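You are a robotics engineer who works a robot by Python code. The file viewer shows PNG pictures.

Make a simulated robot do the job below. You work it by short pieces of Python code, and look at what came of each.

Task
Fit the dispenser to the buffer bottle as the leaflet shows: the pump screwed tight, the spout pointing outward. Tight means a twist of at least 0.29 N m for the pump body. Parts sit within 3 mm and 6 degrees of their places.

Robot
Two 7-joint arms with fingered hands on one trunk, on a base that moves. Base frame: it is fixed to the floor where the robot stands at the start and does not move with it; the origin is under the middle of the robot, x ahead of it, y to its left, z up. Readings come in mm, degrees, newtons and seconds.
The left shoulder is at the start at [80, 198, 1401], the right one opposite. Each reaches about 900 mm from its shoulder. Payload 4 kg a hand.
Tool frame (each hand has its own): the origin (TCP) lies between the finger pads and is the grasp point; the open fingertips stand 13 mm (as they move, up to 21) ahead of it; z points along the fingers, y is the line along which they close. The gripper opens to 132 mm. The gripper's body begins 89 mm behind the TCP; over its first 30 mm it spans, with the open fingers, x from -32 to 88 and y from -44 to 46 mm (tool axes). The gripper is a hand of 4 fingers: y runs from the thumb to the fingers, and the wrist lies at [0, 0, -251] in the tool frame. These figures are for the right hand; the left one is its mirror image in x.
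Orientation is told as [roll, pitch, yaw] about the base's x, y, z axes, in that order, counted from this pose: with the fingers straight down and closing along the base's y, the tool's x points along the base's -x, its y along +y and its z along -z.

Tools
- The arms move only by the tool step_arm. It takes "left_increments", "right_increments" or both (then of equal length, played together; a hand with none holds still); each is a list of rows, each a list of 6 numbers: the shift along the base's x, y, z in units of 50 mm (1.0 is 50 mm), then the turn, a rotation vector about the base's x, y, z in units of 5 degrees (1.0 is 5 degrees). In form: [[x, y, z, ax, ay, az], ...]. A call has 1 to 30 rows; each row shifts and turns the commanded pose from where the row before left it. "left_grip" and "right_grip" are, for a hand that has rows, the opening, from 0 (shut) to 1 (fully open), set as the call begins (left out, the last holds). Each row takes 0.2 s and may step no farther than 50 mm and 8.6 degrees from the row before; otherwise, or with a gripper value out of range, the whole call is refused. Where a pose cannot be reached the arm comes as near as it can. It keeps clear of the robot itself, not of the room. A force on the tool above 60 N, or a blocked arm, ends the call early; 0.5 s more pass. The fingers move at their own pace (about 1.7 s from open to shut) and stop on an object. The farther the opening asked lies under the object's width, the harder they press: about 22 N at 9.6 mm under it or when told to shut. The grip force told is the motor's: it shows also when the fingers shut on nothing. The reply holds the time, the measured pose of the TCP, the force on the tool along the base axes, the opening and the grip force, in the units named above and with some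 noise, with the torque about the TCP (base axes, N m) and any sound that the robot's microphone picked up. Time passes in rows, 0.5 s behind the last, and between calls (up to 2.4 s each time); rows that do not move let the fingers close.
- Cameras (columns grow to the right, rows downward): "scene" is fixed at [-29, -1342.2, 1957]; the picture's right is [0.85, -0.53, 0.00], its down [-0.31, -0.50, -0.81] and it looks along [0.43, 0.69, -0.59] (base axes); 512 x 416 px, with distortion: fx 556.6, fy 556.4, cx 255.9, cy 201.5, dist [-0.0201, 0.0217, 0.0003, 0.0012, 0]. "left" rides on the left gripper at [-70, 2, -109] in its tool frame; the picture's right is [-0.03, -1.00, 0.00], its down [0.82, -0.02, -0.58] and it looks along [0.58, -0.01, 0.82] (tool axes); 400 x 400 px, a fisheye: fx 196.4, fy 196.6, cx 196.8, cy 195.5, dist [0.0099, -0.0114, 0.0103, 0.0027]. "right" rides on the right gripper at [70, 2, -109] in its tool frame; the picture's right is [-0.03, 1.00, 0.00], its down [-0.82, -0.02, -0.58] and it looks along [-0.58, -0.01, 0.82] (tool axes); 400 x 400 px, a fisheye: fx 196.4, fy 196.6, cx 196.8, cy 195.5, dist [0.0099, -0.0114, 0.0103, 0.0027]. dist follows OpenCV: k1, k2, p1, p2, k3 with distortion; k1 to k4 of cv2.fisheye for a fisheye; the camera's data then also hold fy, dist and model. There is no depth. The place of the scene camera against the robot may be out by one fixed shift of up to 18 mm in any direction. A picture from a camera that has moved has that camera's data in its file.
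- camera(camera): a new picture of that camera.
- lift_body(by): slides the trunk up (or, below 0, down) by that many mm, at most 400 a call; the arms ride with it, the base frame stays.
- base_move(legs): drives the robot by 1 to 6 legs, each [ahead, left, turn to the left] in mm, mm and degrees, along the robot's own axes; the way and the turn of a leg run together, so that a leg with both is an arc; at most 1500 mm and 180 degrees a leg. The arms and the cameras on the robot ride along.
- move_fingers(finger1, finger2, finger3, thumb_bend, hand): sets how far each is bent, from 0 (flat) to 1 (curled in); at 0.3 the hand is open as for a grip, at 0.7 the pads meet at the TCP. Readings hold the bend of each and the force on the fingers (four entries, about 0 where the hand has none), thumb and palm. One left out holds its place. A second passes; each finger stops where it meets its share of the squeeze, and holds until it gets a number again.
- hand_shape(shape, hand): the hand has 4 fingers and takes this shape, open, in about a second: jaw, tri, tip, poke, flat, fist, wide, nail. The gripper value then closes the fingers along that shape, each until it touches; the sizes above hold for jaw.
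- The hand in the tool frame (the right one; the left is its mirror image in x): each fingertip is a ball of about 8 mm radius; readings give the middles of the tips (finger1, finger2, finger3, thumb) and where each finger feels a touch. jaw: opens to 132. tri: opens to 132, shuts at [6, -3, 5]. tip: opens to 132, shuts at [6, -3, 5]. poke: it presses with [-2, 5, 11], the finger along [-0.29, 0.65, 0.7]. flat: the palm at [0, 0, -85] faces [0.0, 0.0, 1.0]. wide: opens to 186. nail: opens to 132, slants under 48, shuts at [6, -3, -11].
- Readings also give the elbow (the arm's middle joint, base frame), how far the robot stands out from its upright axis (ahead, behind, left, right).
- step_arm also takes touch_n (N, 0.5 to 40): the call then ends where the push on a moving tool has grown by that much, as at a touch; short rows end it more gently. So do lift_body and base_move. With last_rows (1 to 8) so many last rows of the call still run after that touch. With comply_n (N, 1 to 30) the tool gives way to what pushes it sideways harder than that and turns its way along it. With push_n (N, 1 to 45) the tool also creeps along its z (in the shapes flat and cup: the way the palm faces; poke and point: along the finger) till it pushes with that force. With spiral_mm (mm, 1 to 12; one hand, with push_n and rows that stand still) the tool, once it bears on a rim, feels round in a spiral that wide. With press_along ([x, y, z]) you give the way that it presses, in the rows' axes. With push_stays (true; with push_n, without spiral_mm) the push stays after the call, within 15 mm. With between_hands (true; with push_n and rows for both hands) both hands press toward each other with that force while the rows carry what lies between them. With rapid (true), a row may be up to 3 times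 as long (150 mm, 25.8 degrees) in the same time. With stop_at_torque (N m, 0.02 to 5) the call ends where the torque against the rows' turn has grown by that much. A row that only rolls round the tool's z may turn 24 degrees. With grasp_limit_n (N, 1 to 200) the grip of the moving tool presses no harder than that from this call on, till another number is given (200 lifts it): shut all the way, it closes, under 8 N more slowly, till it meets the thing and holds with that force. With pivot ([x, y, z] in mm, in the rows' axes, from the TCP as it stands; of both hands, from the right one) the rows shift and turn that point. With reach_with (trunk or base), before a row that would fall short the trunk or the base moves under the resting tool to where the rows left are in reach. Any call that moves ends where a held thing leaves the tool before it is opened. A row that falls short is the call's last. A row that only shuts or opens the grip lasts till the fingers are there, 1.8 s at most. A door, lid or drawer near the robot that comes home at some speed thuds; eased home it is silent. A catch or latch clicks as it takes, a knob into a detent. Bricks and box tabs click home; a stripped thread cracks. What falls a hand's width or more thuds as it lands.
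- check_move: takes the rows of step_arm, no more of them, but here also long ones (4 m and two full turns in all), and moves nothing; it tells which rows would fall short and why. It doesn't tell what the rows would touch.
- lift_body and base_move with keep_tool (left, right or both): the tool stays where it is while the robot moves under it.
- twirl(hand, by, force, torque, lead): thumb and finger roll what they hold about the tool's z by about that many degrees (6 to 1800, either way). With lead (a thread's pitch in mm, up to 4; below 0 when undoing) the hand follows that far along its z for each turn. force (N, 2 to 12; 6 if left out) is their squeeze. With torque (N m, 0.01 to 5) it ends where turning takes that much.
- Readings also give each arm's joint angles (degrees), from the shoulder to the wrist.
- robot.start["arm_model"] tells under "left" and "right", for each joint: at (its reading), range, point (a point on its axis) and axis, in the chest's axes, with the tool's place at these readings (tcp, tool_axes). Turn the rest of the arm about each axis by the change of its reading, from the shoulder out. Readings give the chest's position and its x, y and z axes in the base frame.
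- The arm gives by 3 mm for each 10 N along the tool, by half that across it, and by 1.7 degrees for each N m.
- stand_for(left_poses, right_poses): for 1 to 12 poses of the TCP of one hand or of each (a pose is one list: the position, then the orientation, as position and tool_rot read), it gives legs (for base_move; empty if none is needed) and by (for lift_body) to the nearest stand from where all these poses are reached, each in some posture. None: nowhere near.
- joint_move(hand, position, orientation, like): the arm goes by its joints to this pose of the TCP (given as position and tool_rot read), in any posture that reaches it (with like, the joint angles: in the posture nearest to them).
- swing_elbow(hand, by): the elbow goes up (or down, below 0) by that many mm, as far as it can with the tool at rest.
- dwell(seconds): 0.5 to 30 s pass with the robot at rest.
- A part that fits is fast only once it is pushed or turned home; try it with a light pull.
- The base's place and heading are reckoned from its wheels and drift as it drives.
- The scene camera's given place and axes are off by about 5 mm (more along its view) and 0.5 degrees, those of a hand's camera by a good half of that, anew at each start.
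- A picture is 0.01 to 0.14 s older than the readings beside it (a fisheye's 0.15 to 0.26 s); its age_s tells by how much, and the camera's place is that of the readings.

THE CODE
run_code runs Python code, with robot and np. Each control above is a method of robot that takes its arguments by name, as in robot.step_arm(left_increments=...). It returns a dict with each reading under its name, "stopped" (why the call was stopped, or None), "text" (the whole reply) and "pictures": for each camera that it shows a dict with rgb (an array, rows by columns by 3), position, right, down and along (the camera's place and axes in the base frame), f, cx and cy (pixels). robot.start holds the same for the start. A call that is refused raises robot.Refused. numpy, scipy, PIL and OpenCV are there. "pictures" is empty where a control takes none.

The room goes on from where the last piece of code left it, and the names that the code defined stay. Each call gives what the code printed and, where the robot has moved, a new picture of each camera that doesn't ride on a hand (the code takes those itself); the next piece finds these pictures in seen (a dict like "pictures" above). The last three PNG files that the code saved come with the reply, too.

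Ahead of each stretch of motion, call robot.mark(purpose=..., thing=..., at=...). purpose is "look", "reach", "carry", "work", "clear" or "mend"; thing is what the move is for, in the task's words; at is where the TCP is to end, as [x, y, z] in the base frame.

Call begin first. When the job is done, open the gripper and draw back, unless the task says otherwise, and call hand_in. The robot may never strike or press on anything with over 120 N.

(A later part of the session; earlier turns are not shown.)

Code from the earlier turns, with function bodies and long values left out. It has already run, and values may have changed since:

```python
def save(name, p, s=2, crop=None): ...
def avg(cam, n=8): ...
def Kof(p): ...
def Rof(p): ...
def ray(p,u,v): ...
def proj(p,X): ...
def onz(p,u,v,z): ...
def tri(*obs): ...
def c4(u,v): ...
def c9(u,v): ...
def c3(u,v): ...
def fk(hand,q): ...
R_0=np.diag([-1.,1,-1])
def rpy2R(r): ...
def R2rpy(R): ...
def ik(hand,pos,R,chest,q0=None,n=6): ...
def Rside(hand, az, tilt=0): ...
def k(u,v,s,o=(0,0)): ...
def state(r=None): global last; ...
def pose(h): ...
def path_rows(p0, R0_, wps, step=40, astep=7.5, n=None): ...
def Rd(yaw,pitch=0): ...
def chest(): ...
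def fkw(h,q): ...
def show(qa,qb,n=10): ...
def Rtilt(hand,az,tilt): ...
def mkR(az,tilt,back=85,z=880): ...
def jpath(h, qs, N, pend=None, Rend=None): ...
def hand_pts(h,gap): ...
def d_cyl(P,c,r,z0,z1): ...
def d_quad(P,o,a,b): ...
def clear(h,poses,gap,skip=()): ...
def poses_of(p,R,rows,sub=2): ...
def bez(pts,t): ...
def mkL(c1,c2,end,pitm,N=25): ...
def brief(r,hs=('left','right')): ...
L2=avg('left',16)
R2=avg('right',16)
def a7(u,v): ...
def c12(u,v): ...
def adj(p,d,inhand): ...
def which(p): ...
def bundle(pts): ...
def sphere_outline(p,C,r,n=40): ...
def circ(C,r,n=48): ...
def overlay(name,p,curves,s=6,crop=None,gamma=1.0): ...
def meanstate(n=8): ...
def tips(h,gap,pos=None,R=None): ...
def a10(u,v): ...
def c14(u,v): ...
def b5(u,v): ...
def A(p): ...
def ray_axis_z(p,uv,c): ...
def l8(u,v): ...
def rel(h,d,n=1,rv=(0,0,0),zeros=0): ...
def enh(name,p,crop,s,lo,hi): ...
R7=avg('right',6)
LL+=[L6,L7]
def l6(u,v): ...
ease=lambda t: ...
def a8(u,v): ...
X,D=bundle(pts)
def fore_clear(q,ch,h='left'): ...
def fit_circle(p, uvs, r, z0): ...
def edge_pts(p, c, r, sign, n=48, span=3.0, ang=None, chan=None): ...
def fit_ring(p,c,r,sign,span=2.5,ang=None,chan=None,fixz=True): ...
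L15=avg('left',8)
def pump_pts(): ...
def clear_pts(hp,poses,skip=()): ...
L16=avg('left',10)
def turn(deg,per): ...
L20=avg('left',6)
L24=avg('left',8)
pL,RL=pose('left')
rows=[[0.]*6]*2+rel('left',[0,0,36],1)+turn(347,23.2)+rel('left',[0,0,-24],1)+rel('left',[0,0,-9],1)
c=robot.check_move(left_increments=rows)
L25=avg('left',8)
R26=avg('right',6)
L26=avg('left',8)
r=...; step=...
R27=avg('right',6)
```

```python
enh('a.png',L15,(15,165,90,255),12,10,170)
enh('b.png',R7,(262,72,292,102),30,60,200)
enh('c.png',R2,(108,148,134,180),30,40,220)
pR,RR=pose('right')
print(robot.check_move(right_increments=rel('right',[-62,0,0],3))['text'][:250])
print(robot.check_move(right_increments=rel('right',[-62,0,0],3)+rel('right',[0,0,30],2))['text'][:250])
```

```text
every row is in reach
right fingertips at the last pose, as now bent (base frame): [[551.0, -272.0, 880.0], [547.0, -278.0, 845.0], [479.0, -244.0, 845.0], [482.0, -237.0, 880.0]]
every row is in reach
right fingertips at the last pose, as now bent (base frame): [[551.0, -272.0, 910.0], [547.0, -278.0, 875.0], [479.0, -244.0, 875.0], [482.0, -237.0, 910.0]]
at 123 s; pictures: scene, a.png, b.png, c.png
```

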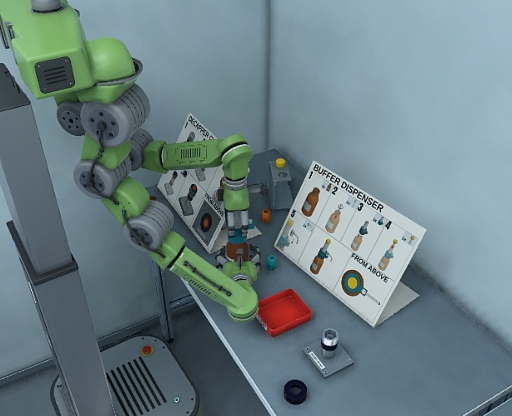

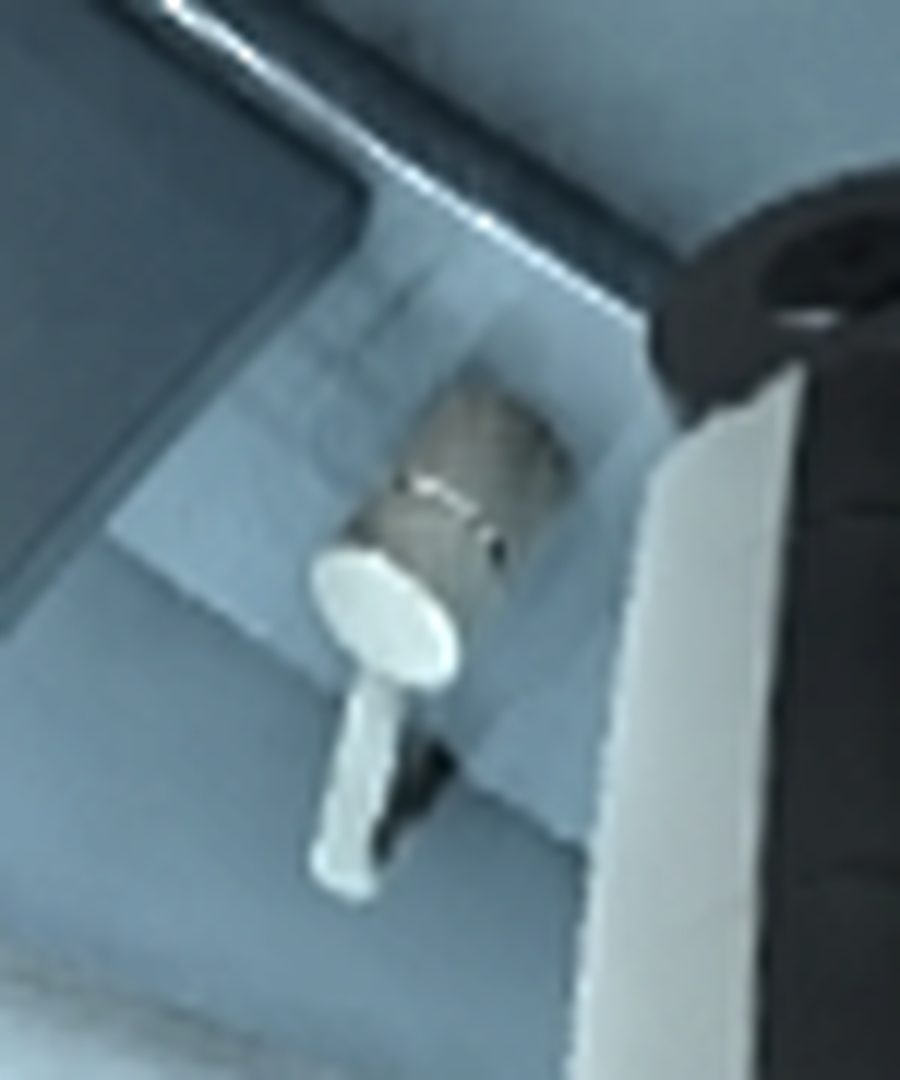

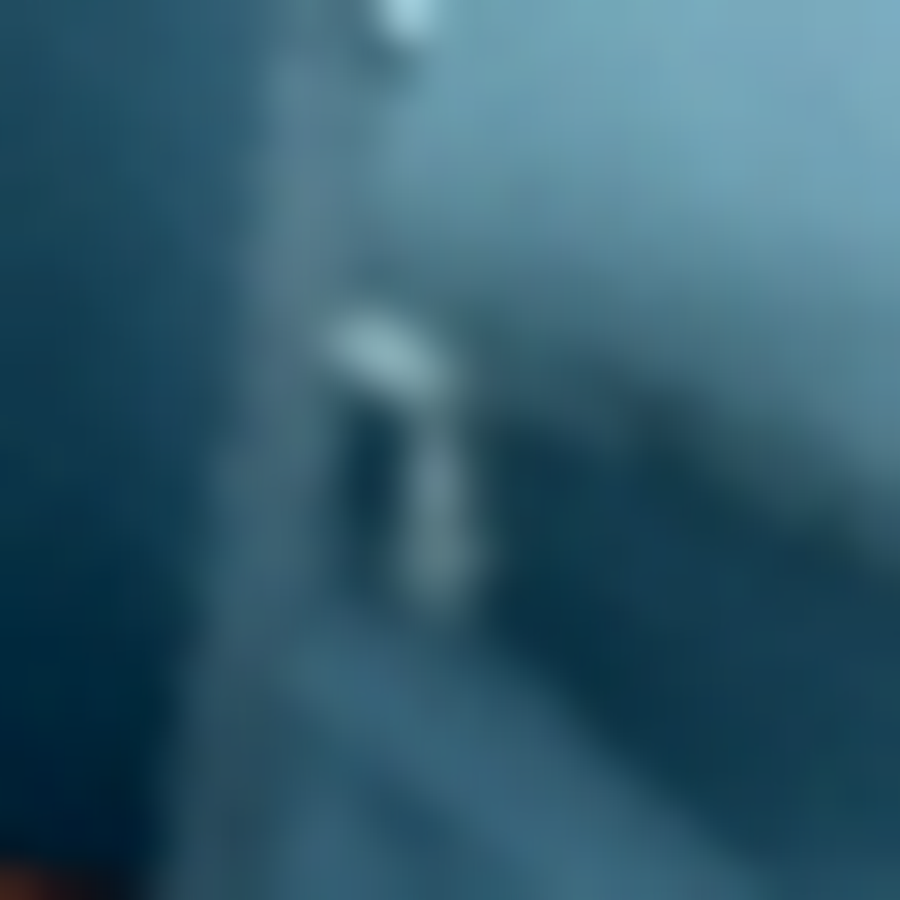

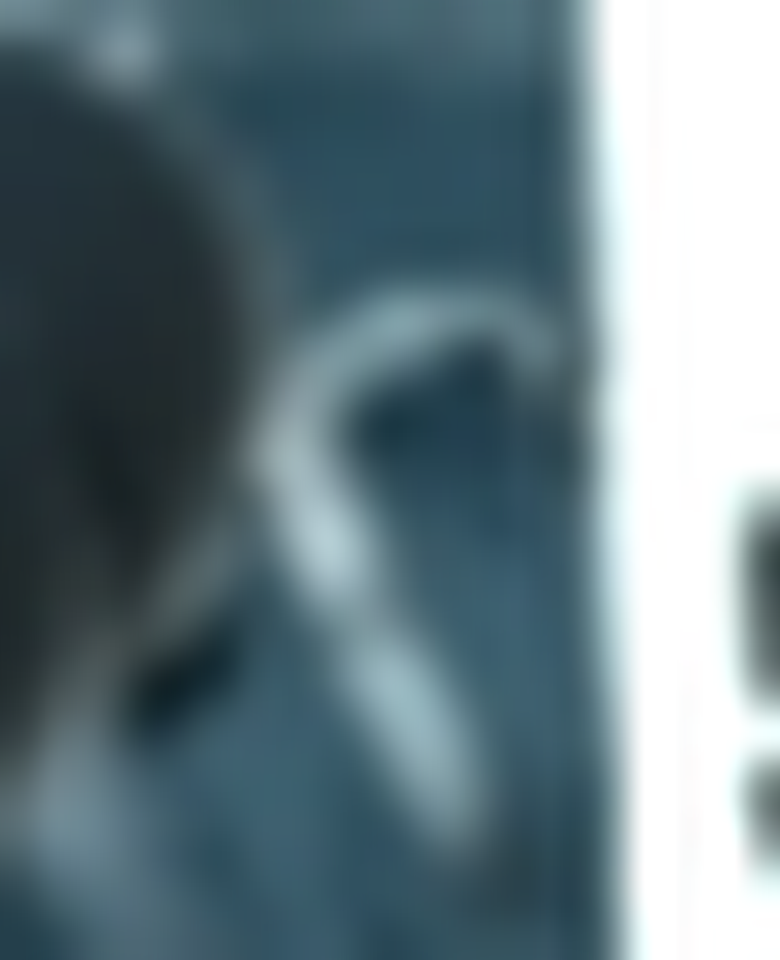

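```python
def s12(u,v): return k(u,v,12,(15,165))
def r30(u,v): return k(u,v,30,(262,72))
AL15=A(L15)
print('nozzle',tri((AL15,*s12(435,755)),(A(R7),*r30(445,595))))
print('bend',tri((AL15,*s12(345,872)),(A(R7),*r30(425,385))))
print('top',tri((AL15,*s12(386,617)),(A(L2),*a7(615,497))), [onz(AL15,*s12(386,617),z) for z in (830,835,840,845)])
print('bottom near edge',[onz(AL15,*s12(540,415),z) for z in (809,812,815)])
print('wall foot',onz(AL15,*s12(368,195),809),onz(AL15,*s12(368,235),809))
enh('a.png',L2,(195,140,225,170),30,30,200)
c=np.array([905,40.])
overlay('b.png',AL15,[circ([*c,z],8.5) for z in (809,824,839)],12,(15,165,90,255),0.7)
overlay('c.png',A(L2),[circ([*c,z],8.5) for z in (809,839)],30,(195,140,225,170),0.7)
```

```text
nozzle (array([953.8,  13.1, 809.1]), [0.3, 0.3])
bend (array([949.4,  15.1, 829.8]), [0.4, 0.4])
top (array([906.4,  39.7, 833.4]), [1.2, 1.2]) [array([908.83,  35.98, 830.  ]), array([903.04,  41.34, 835.  ]), array([897.25,  46.69, 840.  ]), array([891.46,  52.05, 845.  ])]
bottom near edge [array([900.37,  43.53, 809.  ]), array([897.57,  46.12, 812.  ]), array([894.78,  48.71, 815.  ])]
wall foot [878.93  28.59 809.  ] [883.4   27.31 809.  ]
at 123 s; pictures: a.png, b.png, c.png
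```

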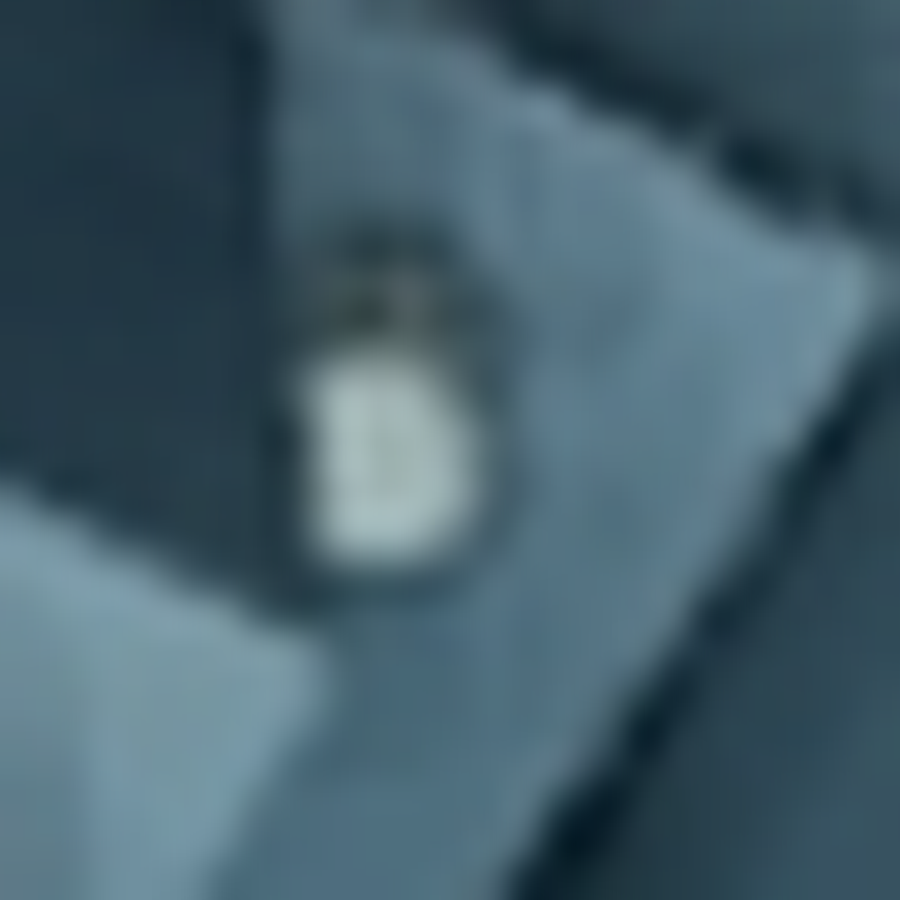

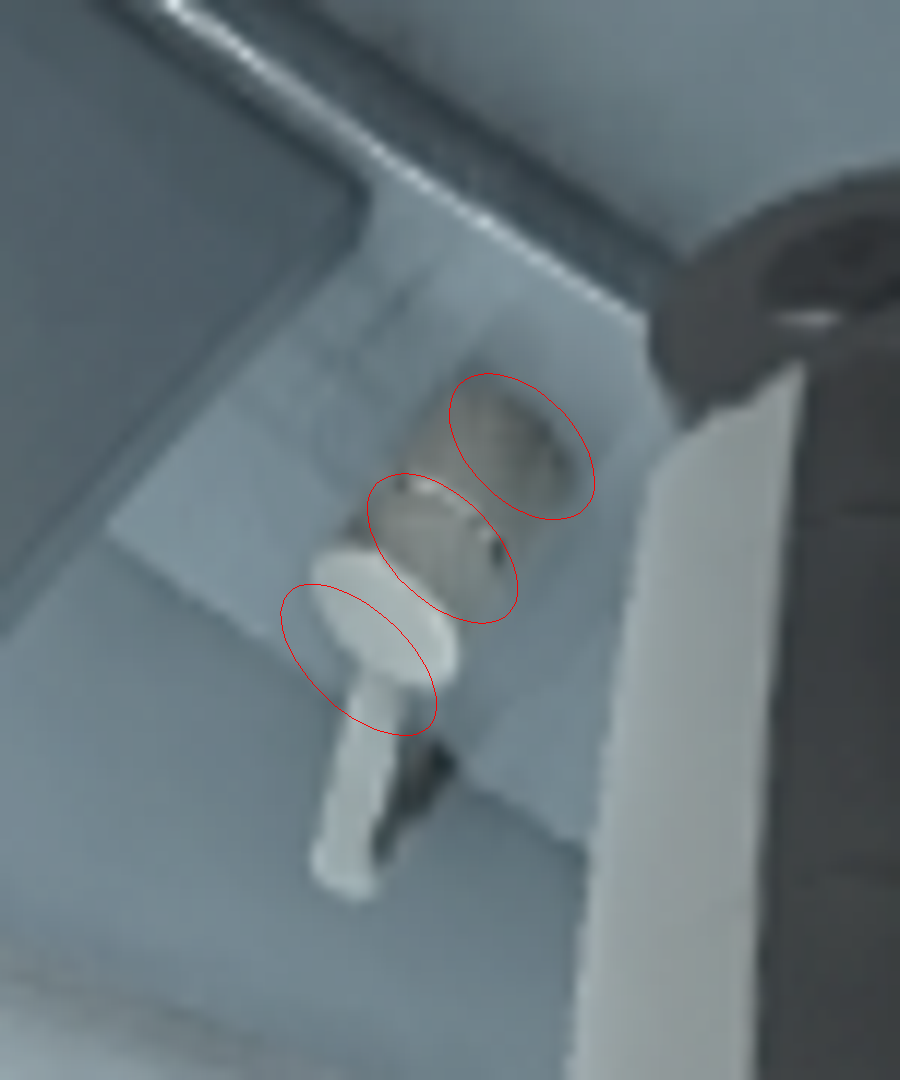

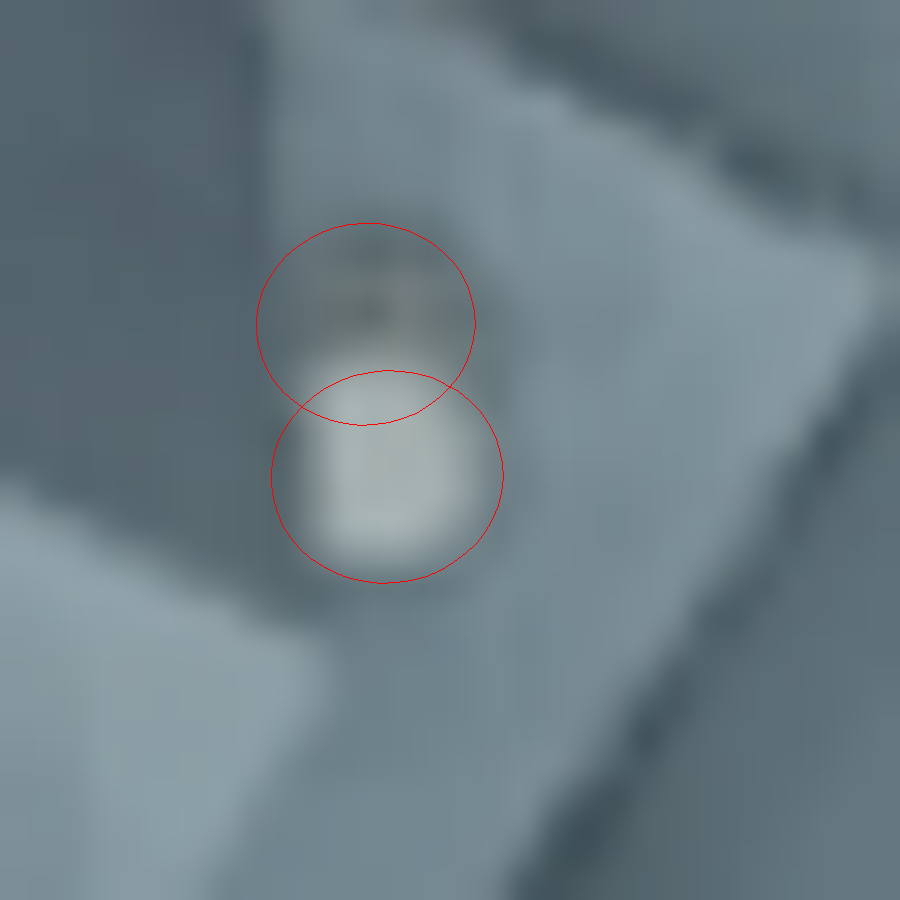

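```python
pL,RL=pose('left')
robot.mark(purpose='clear',thing='pump body',at=(pL+[0,0,100]).round().tolist())
endK=np.array([832,-12,1012])
p1=pL+[0,0,92]
wps=[(pL,RL,2),(pL+[0,0,15],RL,1),(p1,Rd(-15),2)]
N=13
for i in range(1,N+1):
    t=i/N; t=t+0.35*t*(1-t); wps.append((bez([p1,p1+[0,0,90],[740,-210,1190],[830,-30,1130],endK],t),Rd(-15+78*t),1))
rowsL=path_rows(pL,RL,wps)
print(np.linalg.norm(np.array(rowsL)[:,:3],axis=1).max()*50,np.linalg.norm(np.array(rowsL)[:,3:],axis=1).max()*5, clear('left',poses_of(pL,RL,rowsL),64))
print([w[0].round().tolist() for w in wps])
try: print(robot.check_move(left_increments=rowsL)['text'][:200])
except Exception as e: print(e)
```

```text
42.70191669459794 7.938461538461539 {'table': (142, 0), 'bottle': (17, 0), 'decap': (59, 23), 'buffer': (113, 24), 'chuck': (335, 0), 'tray': (140, 4), 'teal': (126, 0), 'orange': (174, 36), 'rack': (52, 36)}
[[576.0, -260.0, 961.0], [576.0, -260.0, 976.0], [576.0, -260.0, 1053.0], [585.0, -257.0, 1087.0], [608.0, -246.0, 1113.0], [638.0, -229.0, 1131.0], [671.0, -206.0, 1141.0], [704.0, -180.0, 1144.0], [735.0, -151.0, 1141.0], [762.0, -121.0, 1132.0], [785.0, -93.0, 1118.0], [803.0, -68.0, 1101.0], [816.0, -46.0, 1081.0], [825.0, -30.0, 1059.0], [830.0, -18.0, 1036.0], [832.0, -12.0, 1012.0]]
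every row is in reach
left fingertips at the last pose, as now bent (base frame): [[816.0, 16.0, 1007.0], [802.0, -17.0, 1007.0], [842.0, -38.0, 1007.0], [862.0, -7.0, 1007.0]]
at 123 s; pictures: scene
```

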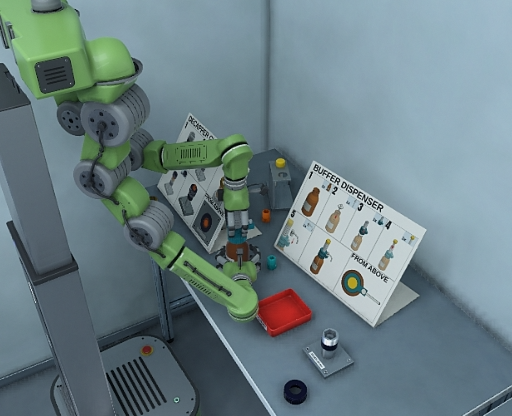

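```python
r=robot.step_arm(left_increments=rowsL[:5],left_grip=0.48); brief(r)
L28=avg('left',8); LL.append(L28)
robot.mark(purpose='reach',thing='plunger',at=[894,-12,1012])
r=robot.step_arm(left_increments=rowsL[5:]); brief(r,['left'])
R28=avg('right',4)
r=robot.base_move(legs=[[62,0,0]],keep_tool='right'); brief(r); print(r['robot x, y, heading'])
L29=avg('left',12); LL.append(L29); R29=avg('right',4)
save('l.png',L29,3); save('r.png',R29,2); save('a.png',L28,5,(90,40,310,260))
```

```text
t 125.7 stopped: None chest [201.2, -80.1, 1417.1]
left [575.2, -262.7, 1051.2] [0.0, -0.2, -15.8] F [0.0, -0.1, -0.6] T [0.02, 0.01, 0.01] gap 63.8 grip 0.0 q [-52.6, 8.1, 54.6, 52.5, 115.1, 153.5, -118.5] ff [0.0, 0.0, 0.0, 0.0, 0.0, 0.0]
right [576.3, -261.6, 864.6] [-1.7, 78.4, -118.9] F [-0.8, -0.5, -0.1] T [0.02, 0.04, -0.01] gap 60.8 grip 22.3 q [49.0, -19.3, 41.4, 33.7, 112.0, -125.2, 5.8] ff [20.4, 21.0, 21.6, 0.0, 20.0, 0.0]
>> left joints allow a turn about the tool's z of: [70.0, -300.0]
t 128.8 stopped: None chest [203.4, -79.3, 1420.1]
left [831.1, -10.4, 1011.4] [0.3, 0.1, 62.5] F [0.4, 0.2, 0.9] T [0.0, 0.01, 0.03] gap 63.5 grip 0.0 q [-13.7, 34.4, 27.4, 40.7, 133.8, 128.7, -60.4] ff [0.0, 0.1, 0.0, 0.1, 0.1, 0.1]
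>> left joints allow a turn about the tool's z of: [120.0, -240.0]
t 130.8 stopped: None chest [261.8, -79.1, 1421.5]
left [888.6, -7.8, 1011.9] [0.2, 0.0, 62.5] F [0.2, 1.2, -0.1] T [-0.02, 0.01, 0.03] gap 63.5 grip 0.1 q [-13.8, 34.3, 27.3, 40.7, 134.0, 128.4, -60.3] ff [0.0, 0.1, 0.0, 0.0, 0.0, 0.0]
right [572.4, -260.4, 864.8] [-1.5, 78.4, -118.6] F [0.5, -0.1, -0.2] T [0.04, 0.04, -0.04] gap 60.8 grip 22.1 q [60.6, -25.8, 40.2, 41.5, 114.9, -140.6, 12.0] ff [20.5, 20.9, 21.4, 0.1, 20.0, 0.0]
[259.9, -78.0, 0.8]
at 131 s; pictures: scene, l.png, r.png, a.png
```

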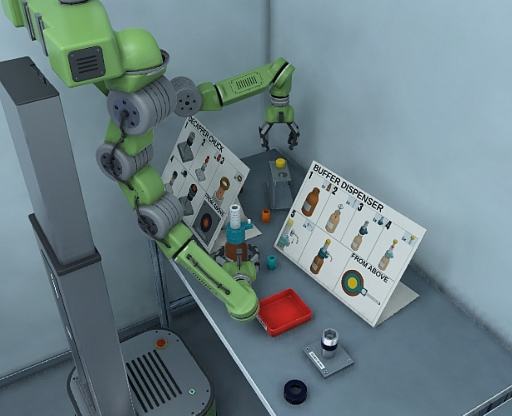

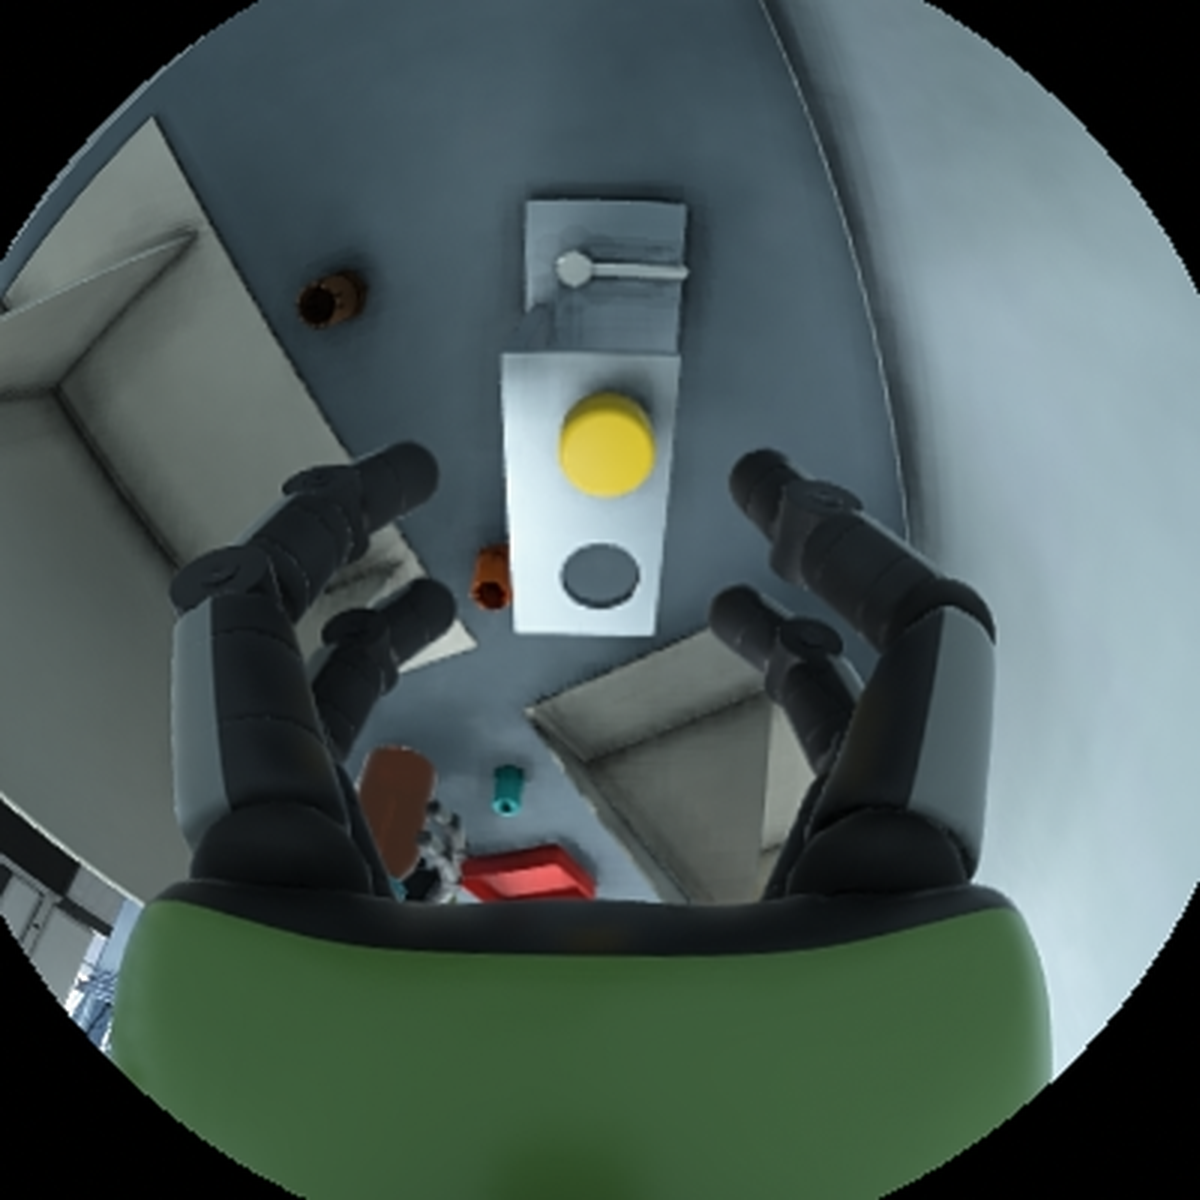

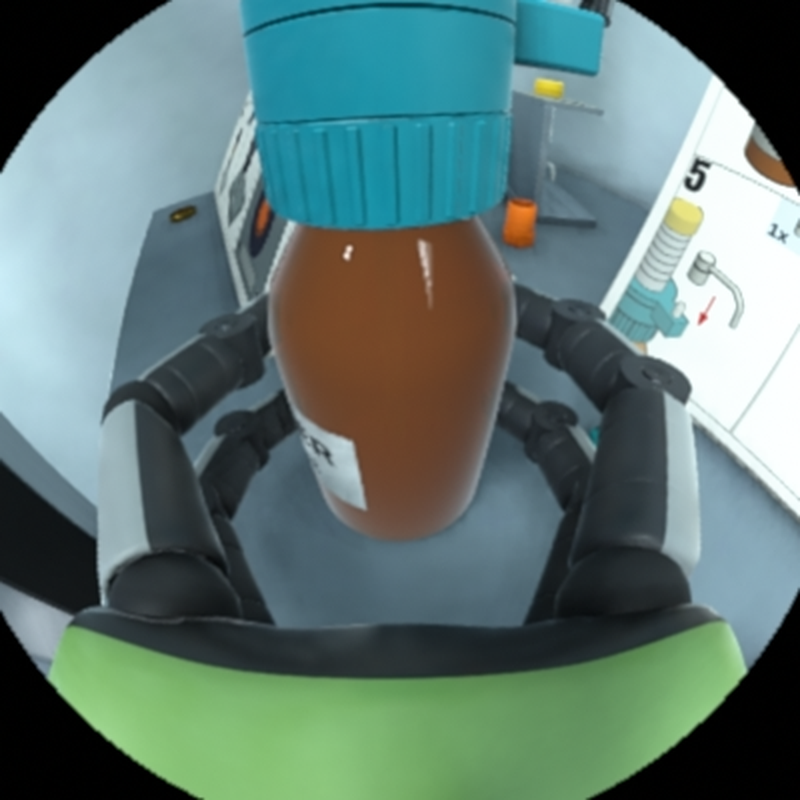

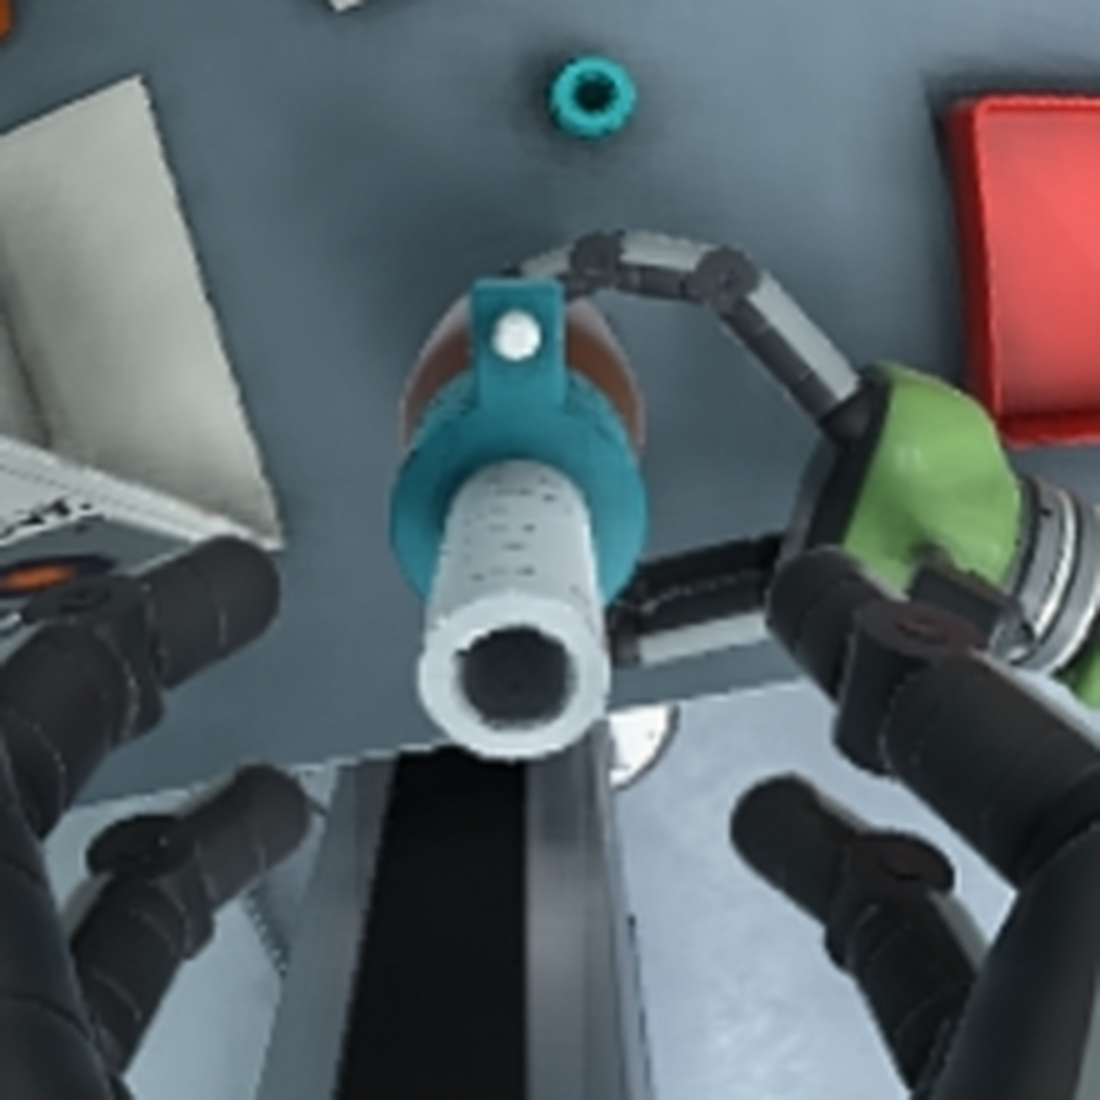

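```python
# nominal mount in the tool frame (mean of readings)
Mpos=np.array([-69.3,1.2,-108.9]); MR=np.array([[-0.025,-1,-0.0005],[0.817,-0.020,-0.576],[0.576,-0.0145,0.8175]])
u_,s_,vt_=np.linalg.svd(MR); MR=u_@vt_
def toolcam(p,d):
    # the picture with its camera put in a frame = tool frame turned to z up (x=-tool x, y=tool y, z=-tool z)
    q=dict(p); q['position']=R_0@Mpos; q['right'],q['down'],q['along']=MR@R_0.T
    return adj(q,d,0)
dl=D['l'].copy(); print(dl)
for nm,p in (('L15',L15),('L16',L16),('L20',L20),('L24',L24),('L26',L26)):
    tc=toolcam(p,dl)
    ang=np.r_[np.linspace(1.0,2.0,12),np.linspace(-2.0,-1.0,12),np.linspace(-.9,.9,8)]
    c=fit_ring(tc,[0,0,4.],26,-1,ang=np.r_[np.linspace(1.3,1.9,10),np.linspace(-1.9,-1.3,10)],chan=[-1,0.5,0.5])
    print(nm,c)
tc=toolcam(L16,dl)
overlay('a.png',tc,[circ([0,-0.0,z],r_) for z,r_ in ((4,26),(4,14.5),(67,14.5),(67,8.6),(-41,26))],5,(100,100,300,320))
tc=toolcam(L26,dl)
overlay('b.png',tc,[circ([0,-0.0,z],r_) for z,r_ in ((4,26),(4,14.5),(67,14.5),(67,8.6),(-41,26))],5,(100,100,300,320))
AL29=A(L29)
print('knob',fit_ring(AL29,[894,-12,945],16,-1,chan=[1,1,-2],ang=np.radians(np.linspace(130,355,30))))
print('spout',onz(AL29,*k(574,268,3),833.5),onz(AL29,*k(688,272,3),826))
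print('plate',[onz(AL29,*k(u,v,3),927) for u,v in ((501,353),(681,355),(515,633),(654,635))])
print('base',[onz(AL29,*k(u,v,3),809) for u,v in ((527,200),(686,204))])
enh('c.png',L29,(160,55,240,135),13,20,220)
```

```text
[ 2.51 -0.53 -3.51  0.11 -0.19  0.01]
L15 (array([-1.09, -0.98,  4.  ]), np.float64(26.75), 0.21)
L16 (array([-1.8 , -0.55,  4.  ]), np.float64(27.01), 0.18)
L20 (array([-2.47, -0.76,  4.  ]), np.float64(27.35), 0.23)
L24 (array([-3.49, -1.35,  4.  ]), np.float64(27.62), 0.32)
L26 (array([-1.09, -1.43,  4.  ]), np.float64(27.74), 0.23)
knob (array([897.08, -12.87, 945.  ]), np.float64(15.58), 0.28)
spout [907.73  39.28 833.5 ] [956.68  14.04 826.  ]
plate [array([878.58,  29.75, 927.  ]), array([932.46,   2.75, 927.  ]), array([823.25, -77.04, 927.  ]), array([ 877.25, -104.51,  927.  ])]
base [array([901.56,  81.13, 809.  ]), array([972.27,  45.32, 809.  ])]
at 131 s; pictures: a.png, b.png, c.png
```

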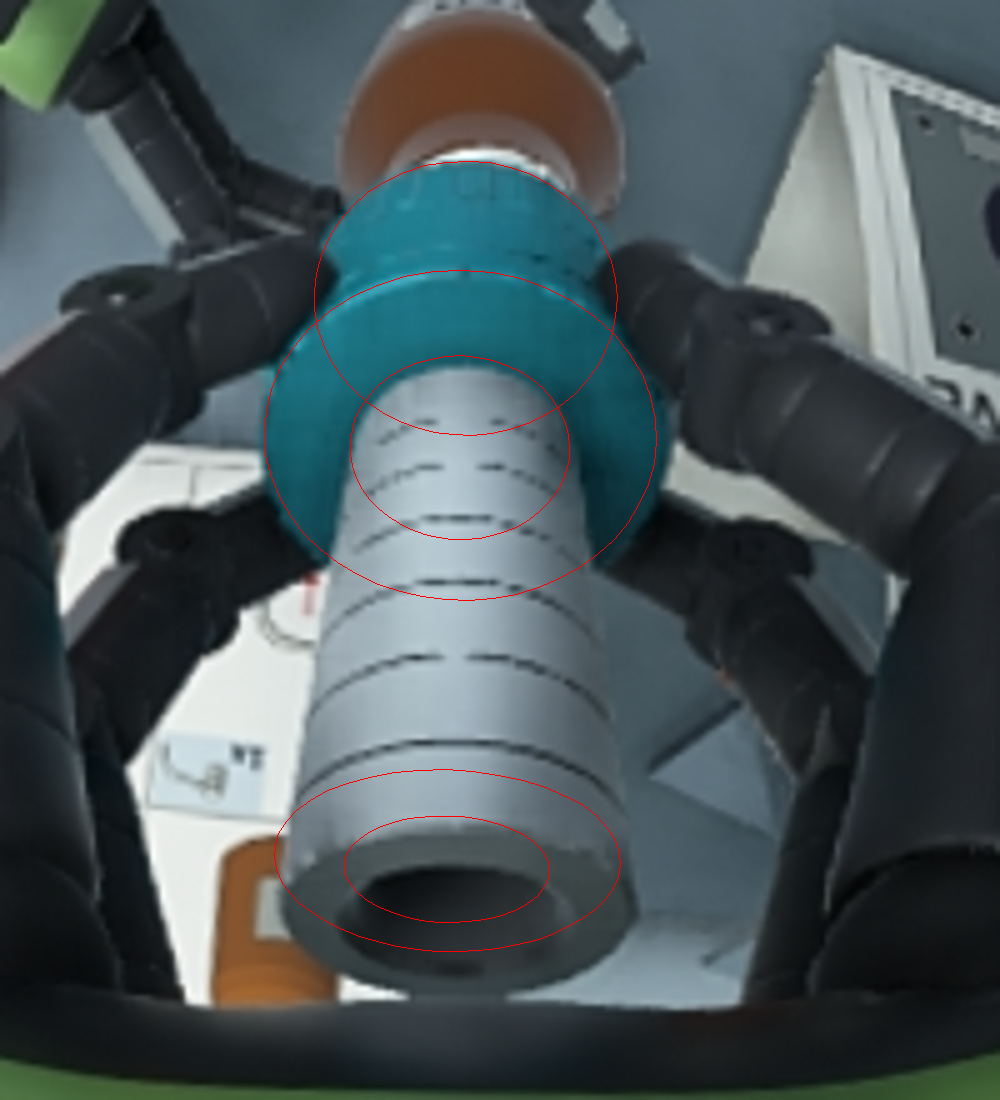

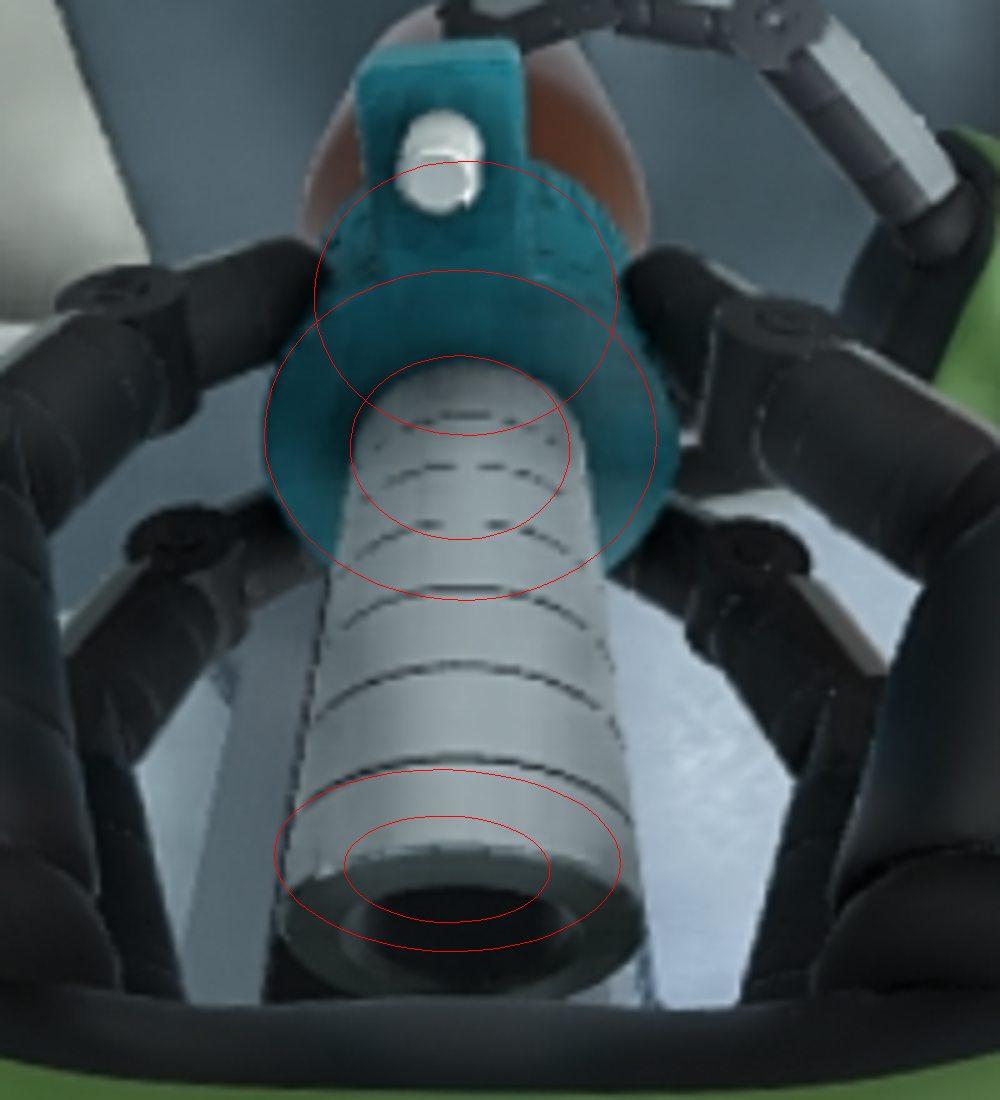

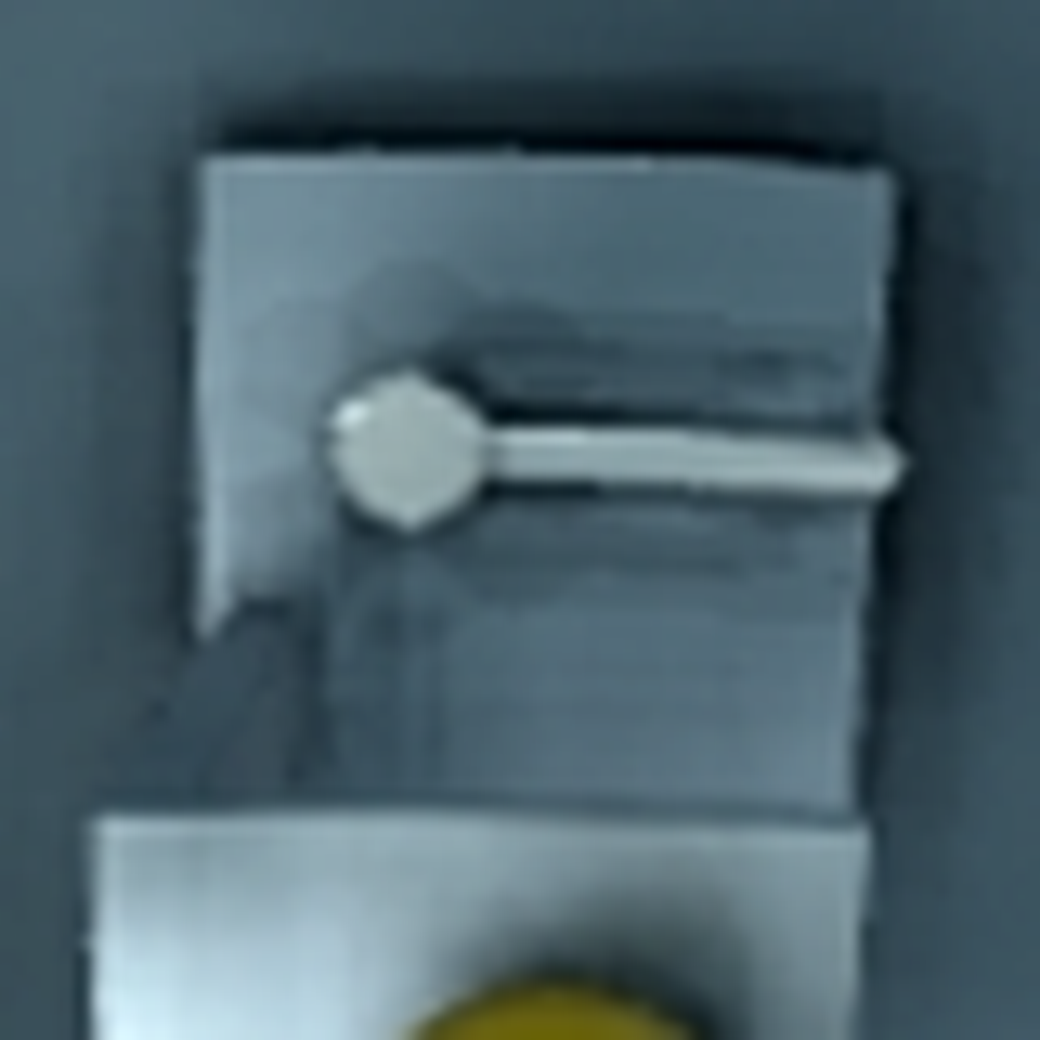

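```python
D['l'][0]=1.3
pL,RL=pose('left')
tk=np.array([896.0,-12.3,945.0])
robot.mark(purpose='reach',thing='plunger',at=tk.round().tolist())
rows=path_rows(pL,RL,[(tk+[0,0,30],RL,2),(tk+[0,0,8],RL,1),(tk+[0,0,2],RL,1)])
c=robot.check_move(left_increments=rows); print(c['text'][:200])
r=robot.step_arm(left_increments=rows,left_grip=0.3); brief(r,['left'])
L30=avg('left',10); LL.append(L30)
tc=toolcam(L30,D['l']); pL,RL=pose('left')
print('knob in tool(up frame)',fit_ring(tc,[0,0,945-pL[2]],16,-1,chan=[1,1,-2],ang=np.radians(np.linspace(70,290,30))))
overlay('a.png',tc,[circ([0,0,945-pL[2]],16),circ([0,0,927-pL[2]],16)],7,(120,70,270,230))
```

```text
every row is in reach
left fingertips at the last pose, as now bent (base frame): [[870.0, 21.0, 941.0], [854.0, -12.0, 942.0], [924.0, -48.0, 941.0], [941.0, -16.0, 940.0]]
t 132.0 stopped: None chest [262.8, -80.0, 1413.8]
left [895.9, -15.2, 946.0] [0.3, 0.0, 62.6] F [0.0, -0.3, 0.1] T [-0.02, 0.0, -0.01] gap 39.4 grip 0.1 q [-14.2, 39.9, 15.1, 38.1, 142.2, 114.3, -51.6] ff [0.0, 0.0, 0.0, 0.0, 0.0, 0.1]
>> left joints allow a turn about the tool's z of: [120.0, -220.0]
knob in tool(up frame) (array([ 2.89,  0.23, -1.  ]), np.float64(15.3), 0.2)
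at 132 s; pictures: scene, a.png
```

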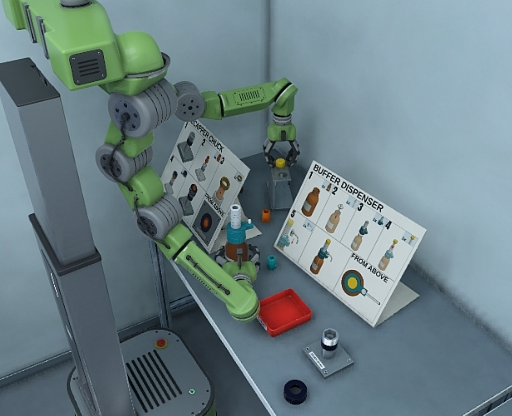

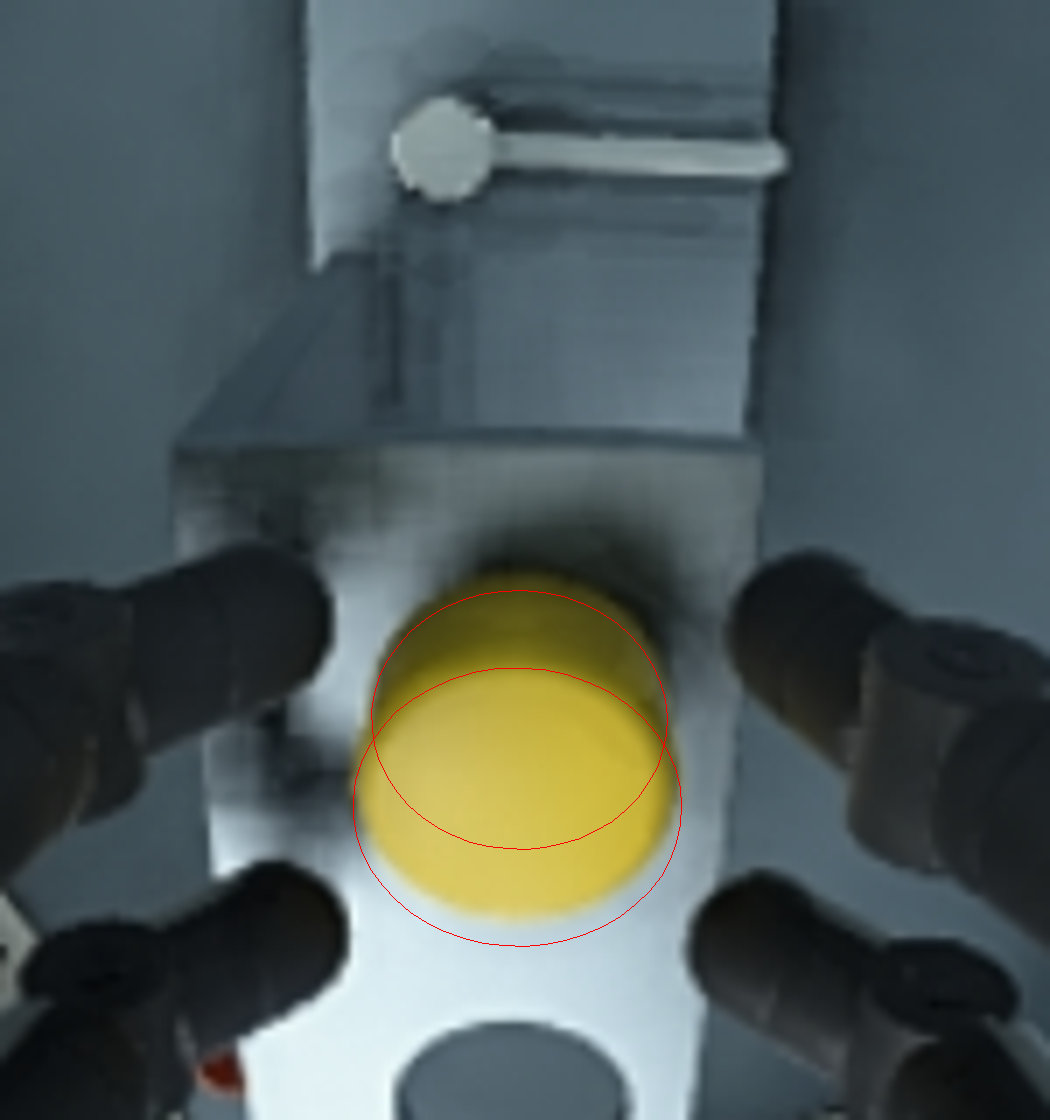

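```python
r=robot.step_arm(left_increments=rel('left',-2.0*RL[:,0]+[0,0,-0.8],1,zeros=4),left_grip=0.0,grasp_limit_n=12); brief(r,['left']); print(r['left_fingertips'],r.get('left_touch'))
if r['left_gripper_force']<8:
    r=robot.step_arm(left_increments=[[0.]*6]*3); brief(r,['left']); print(r['left_fingertips'],r.get('left_touch'))
L31=avg('left',6); LL.append(L31); save('a.png',L31,7,(120,70,270,230))
```

```text
t 133.5 stopped: None chest [262.6, -80.1, 1413.9]
left [896.9, -12.2, 945.3] [0.4, 0.1, 62.5] F [-0.4, 0.4, 1.2] T [0.0, -0.02, 0.0] gap 7.6 grip 3.8 q [-14.0, 40.1, 14.9, 38.0, 142.4, 114.0, -51.7] ff [0.9, 0.7, 0.9, 0.1, 0.6, 0.0]
>> left joints allow a turn about the tool's z of: [120.0, -220.0]
[[-17.6, 12.7, 5.5], [18.1, 13.4, 5.7], [18.4, -13.7, 6.7], [-18.9, -12.1, 5.1]] [[-12.0, 8.7, 5.4], [13.2, 8.9, 6.5], [11.3, -9.6, 5.8], [-13.1, -7.7, 6.3]]
t 134.3 stopped: None chest [262.8, -80.0, 1413.9]
left [896.9, -12.2, 944.8] [0.4, 0.1, 62.5] F [-0.1, -1.0, 0.1] T [0.03, 0.01, -0.02] gap 5.8 grip 8.3 q [-14.0, 40.1, 14.9, 38.0, 142.4, 113.9, -51.7] ff [7.3, 7.5, 7.7, 0.1, 6.9, 0.0]
>> left joints allow a turn about the tool's z of: [120.0, -220.0]
[[-18.1, 10.7, 4.7], [18.5, 10.6, 5.0], [18.8, -9.8, 5.7], [-19.5, -9.6, 3.6]] [[-13.9, 8.2, 4.5], [13.1, 7.9, 5.1], [13.7, -7.3, 4.7], [-13.9, -5.9, 5.3]]
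at 134 s; pictures: scene, a.png
```

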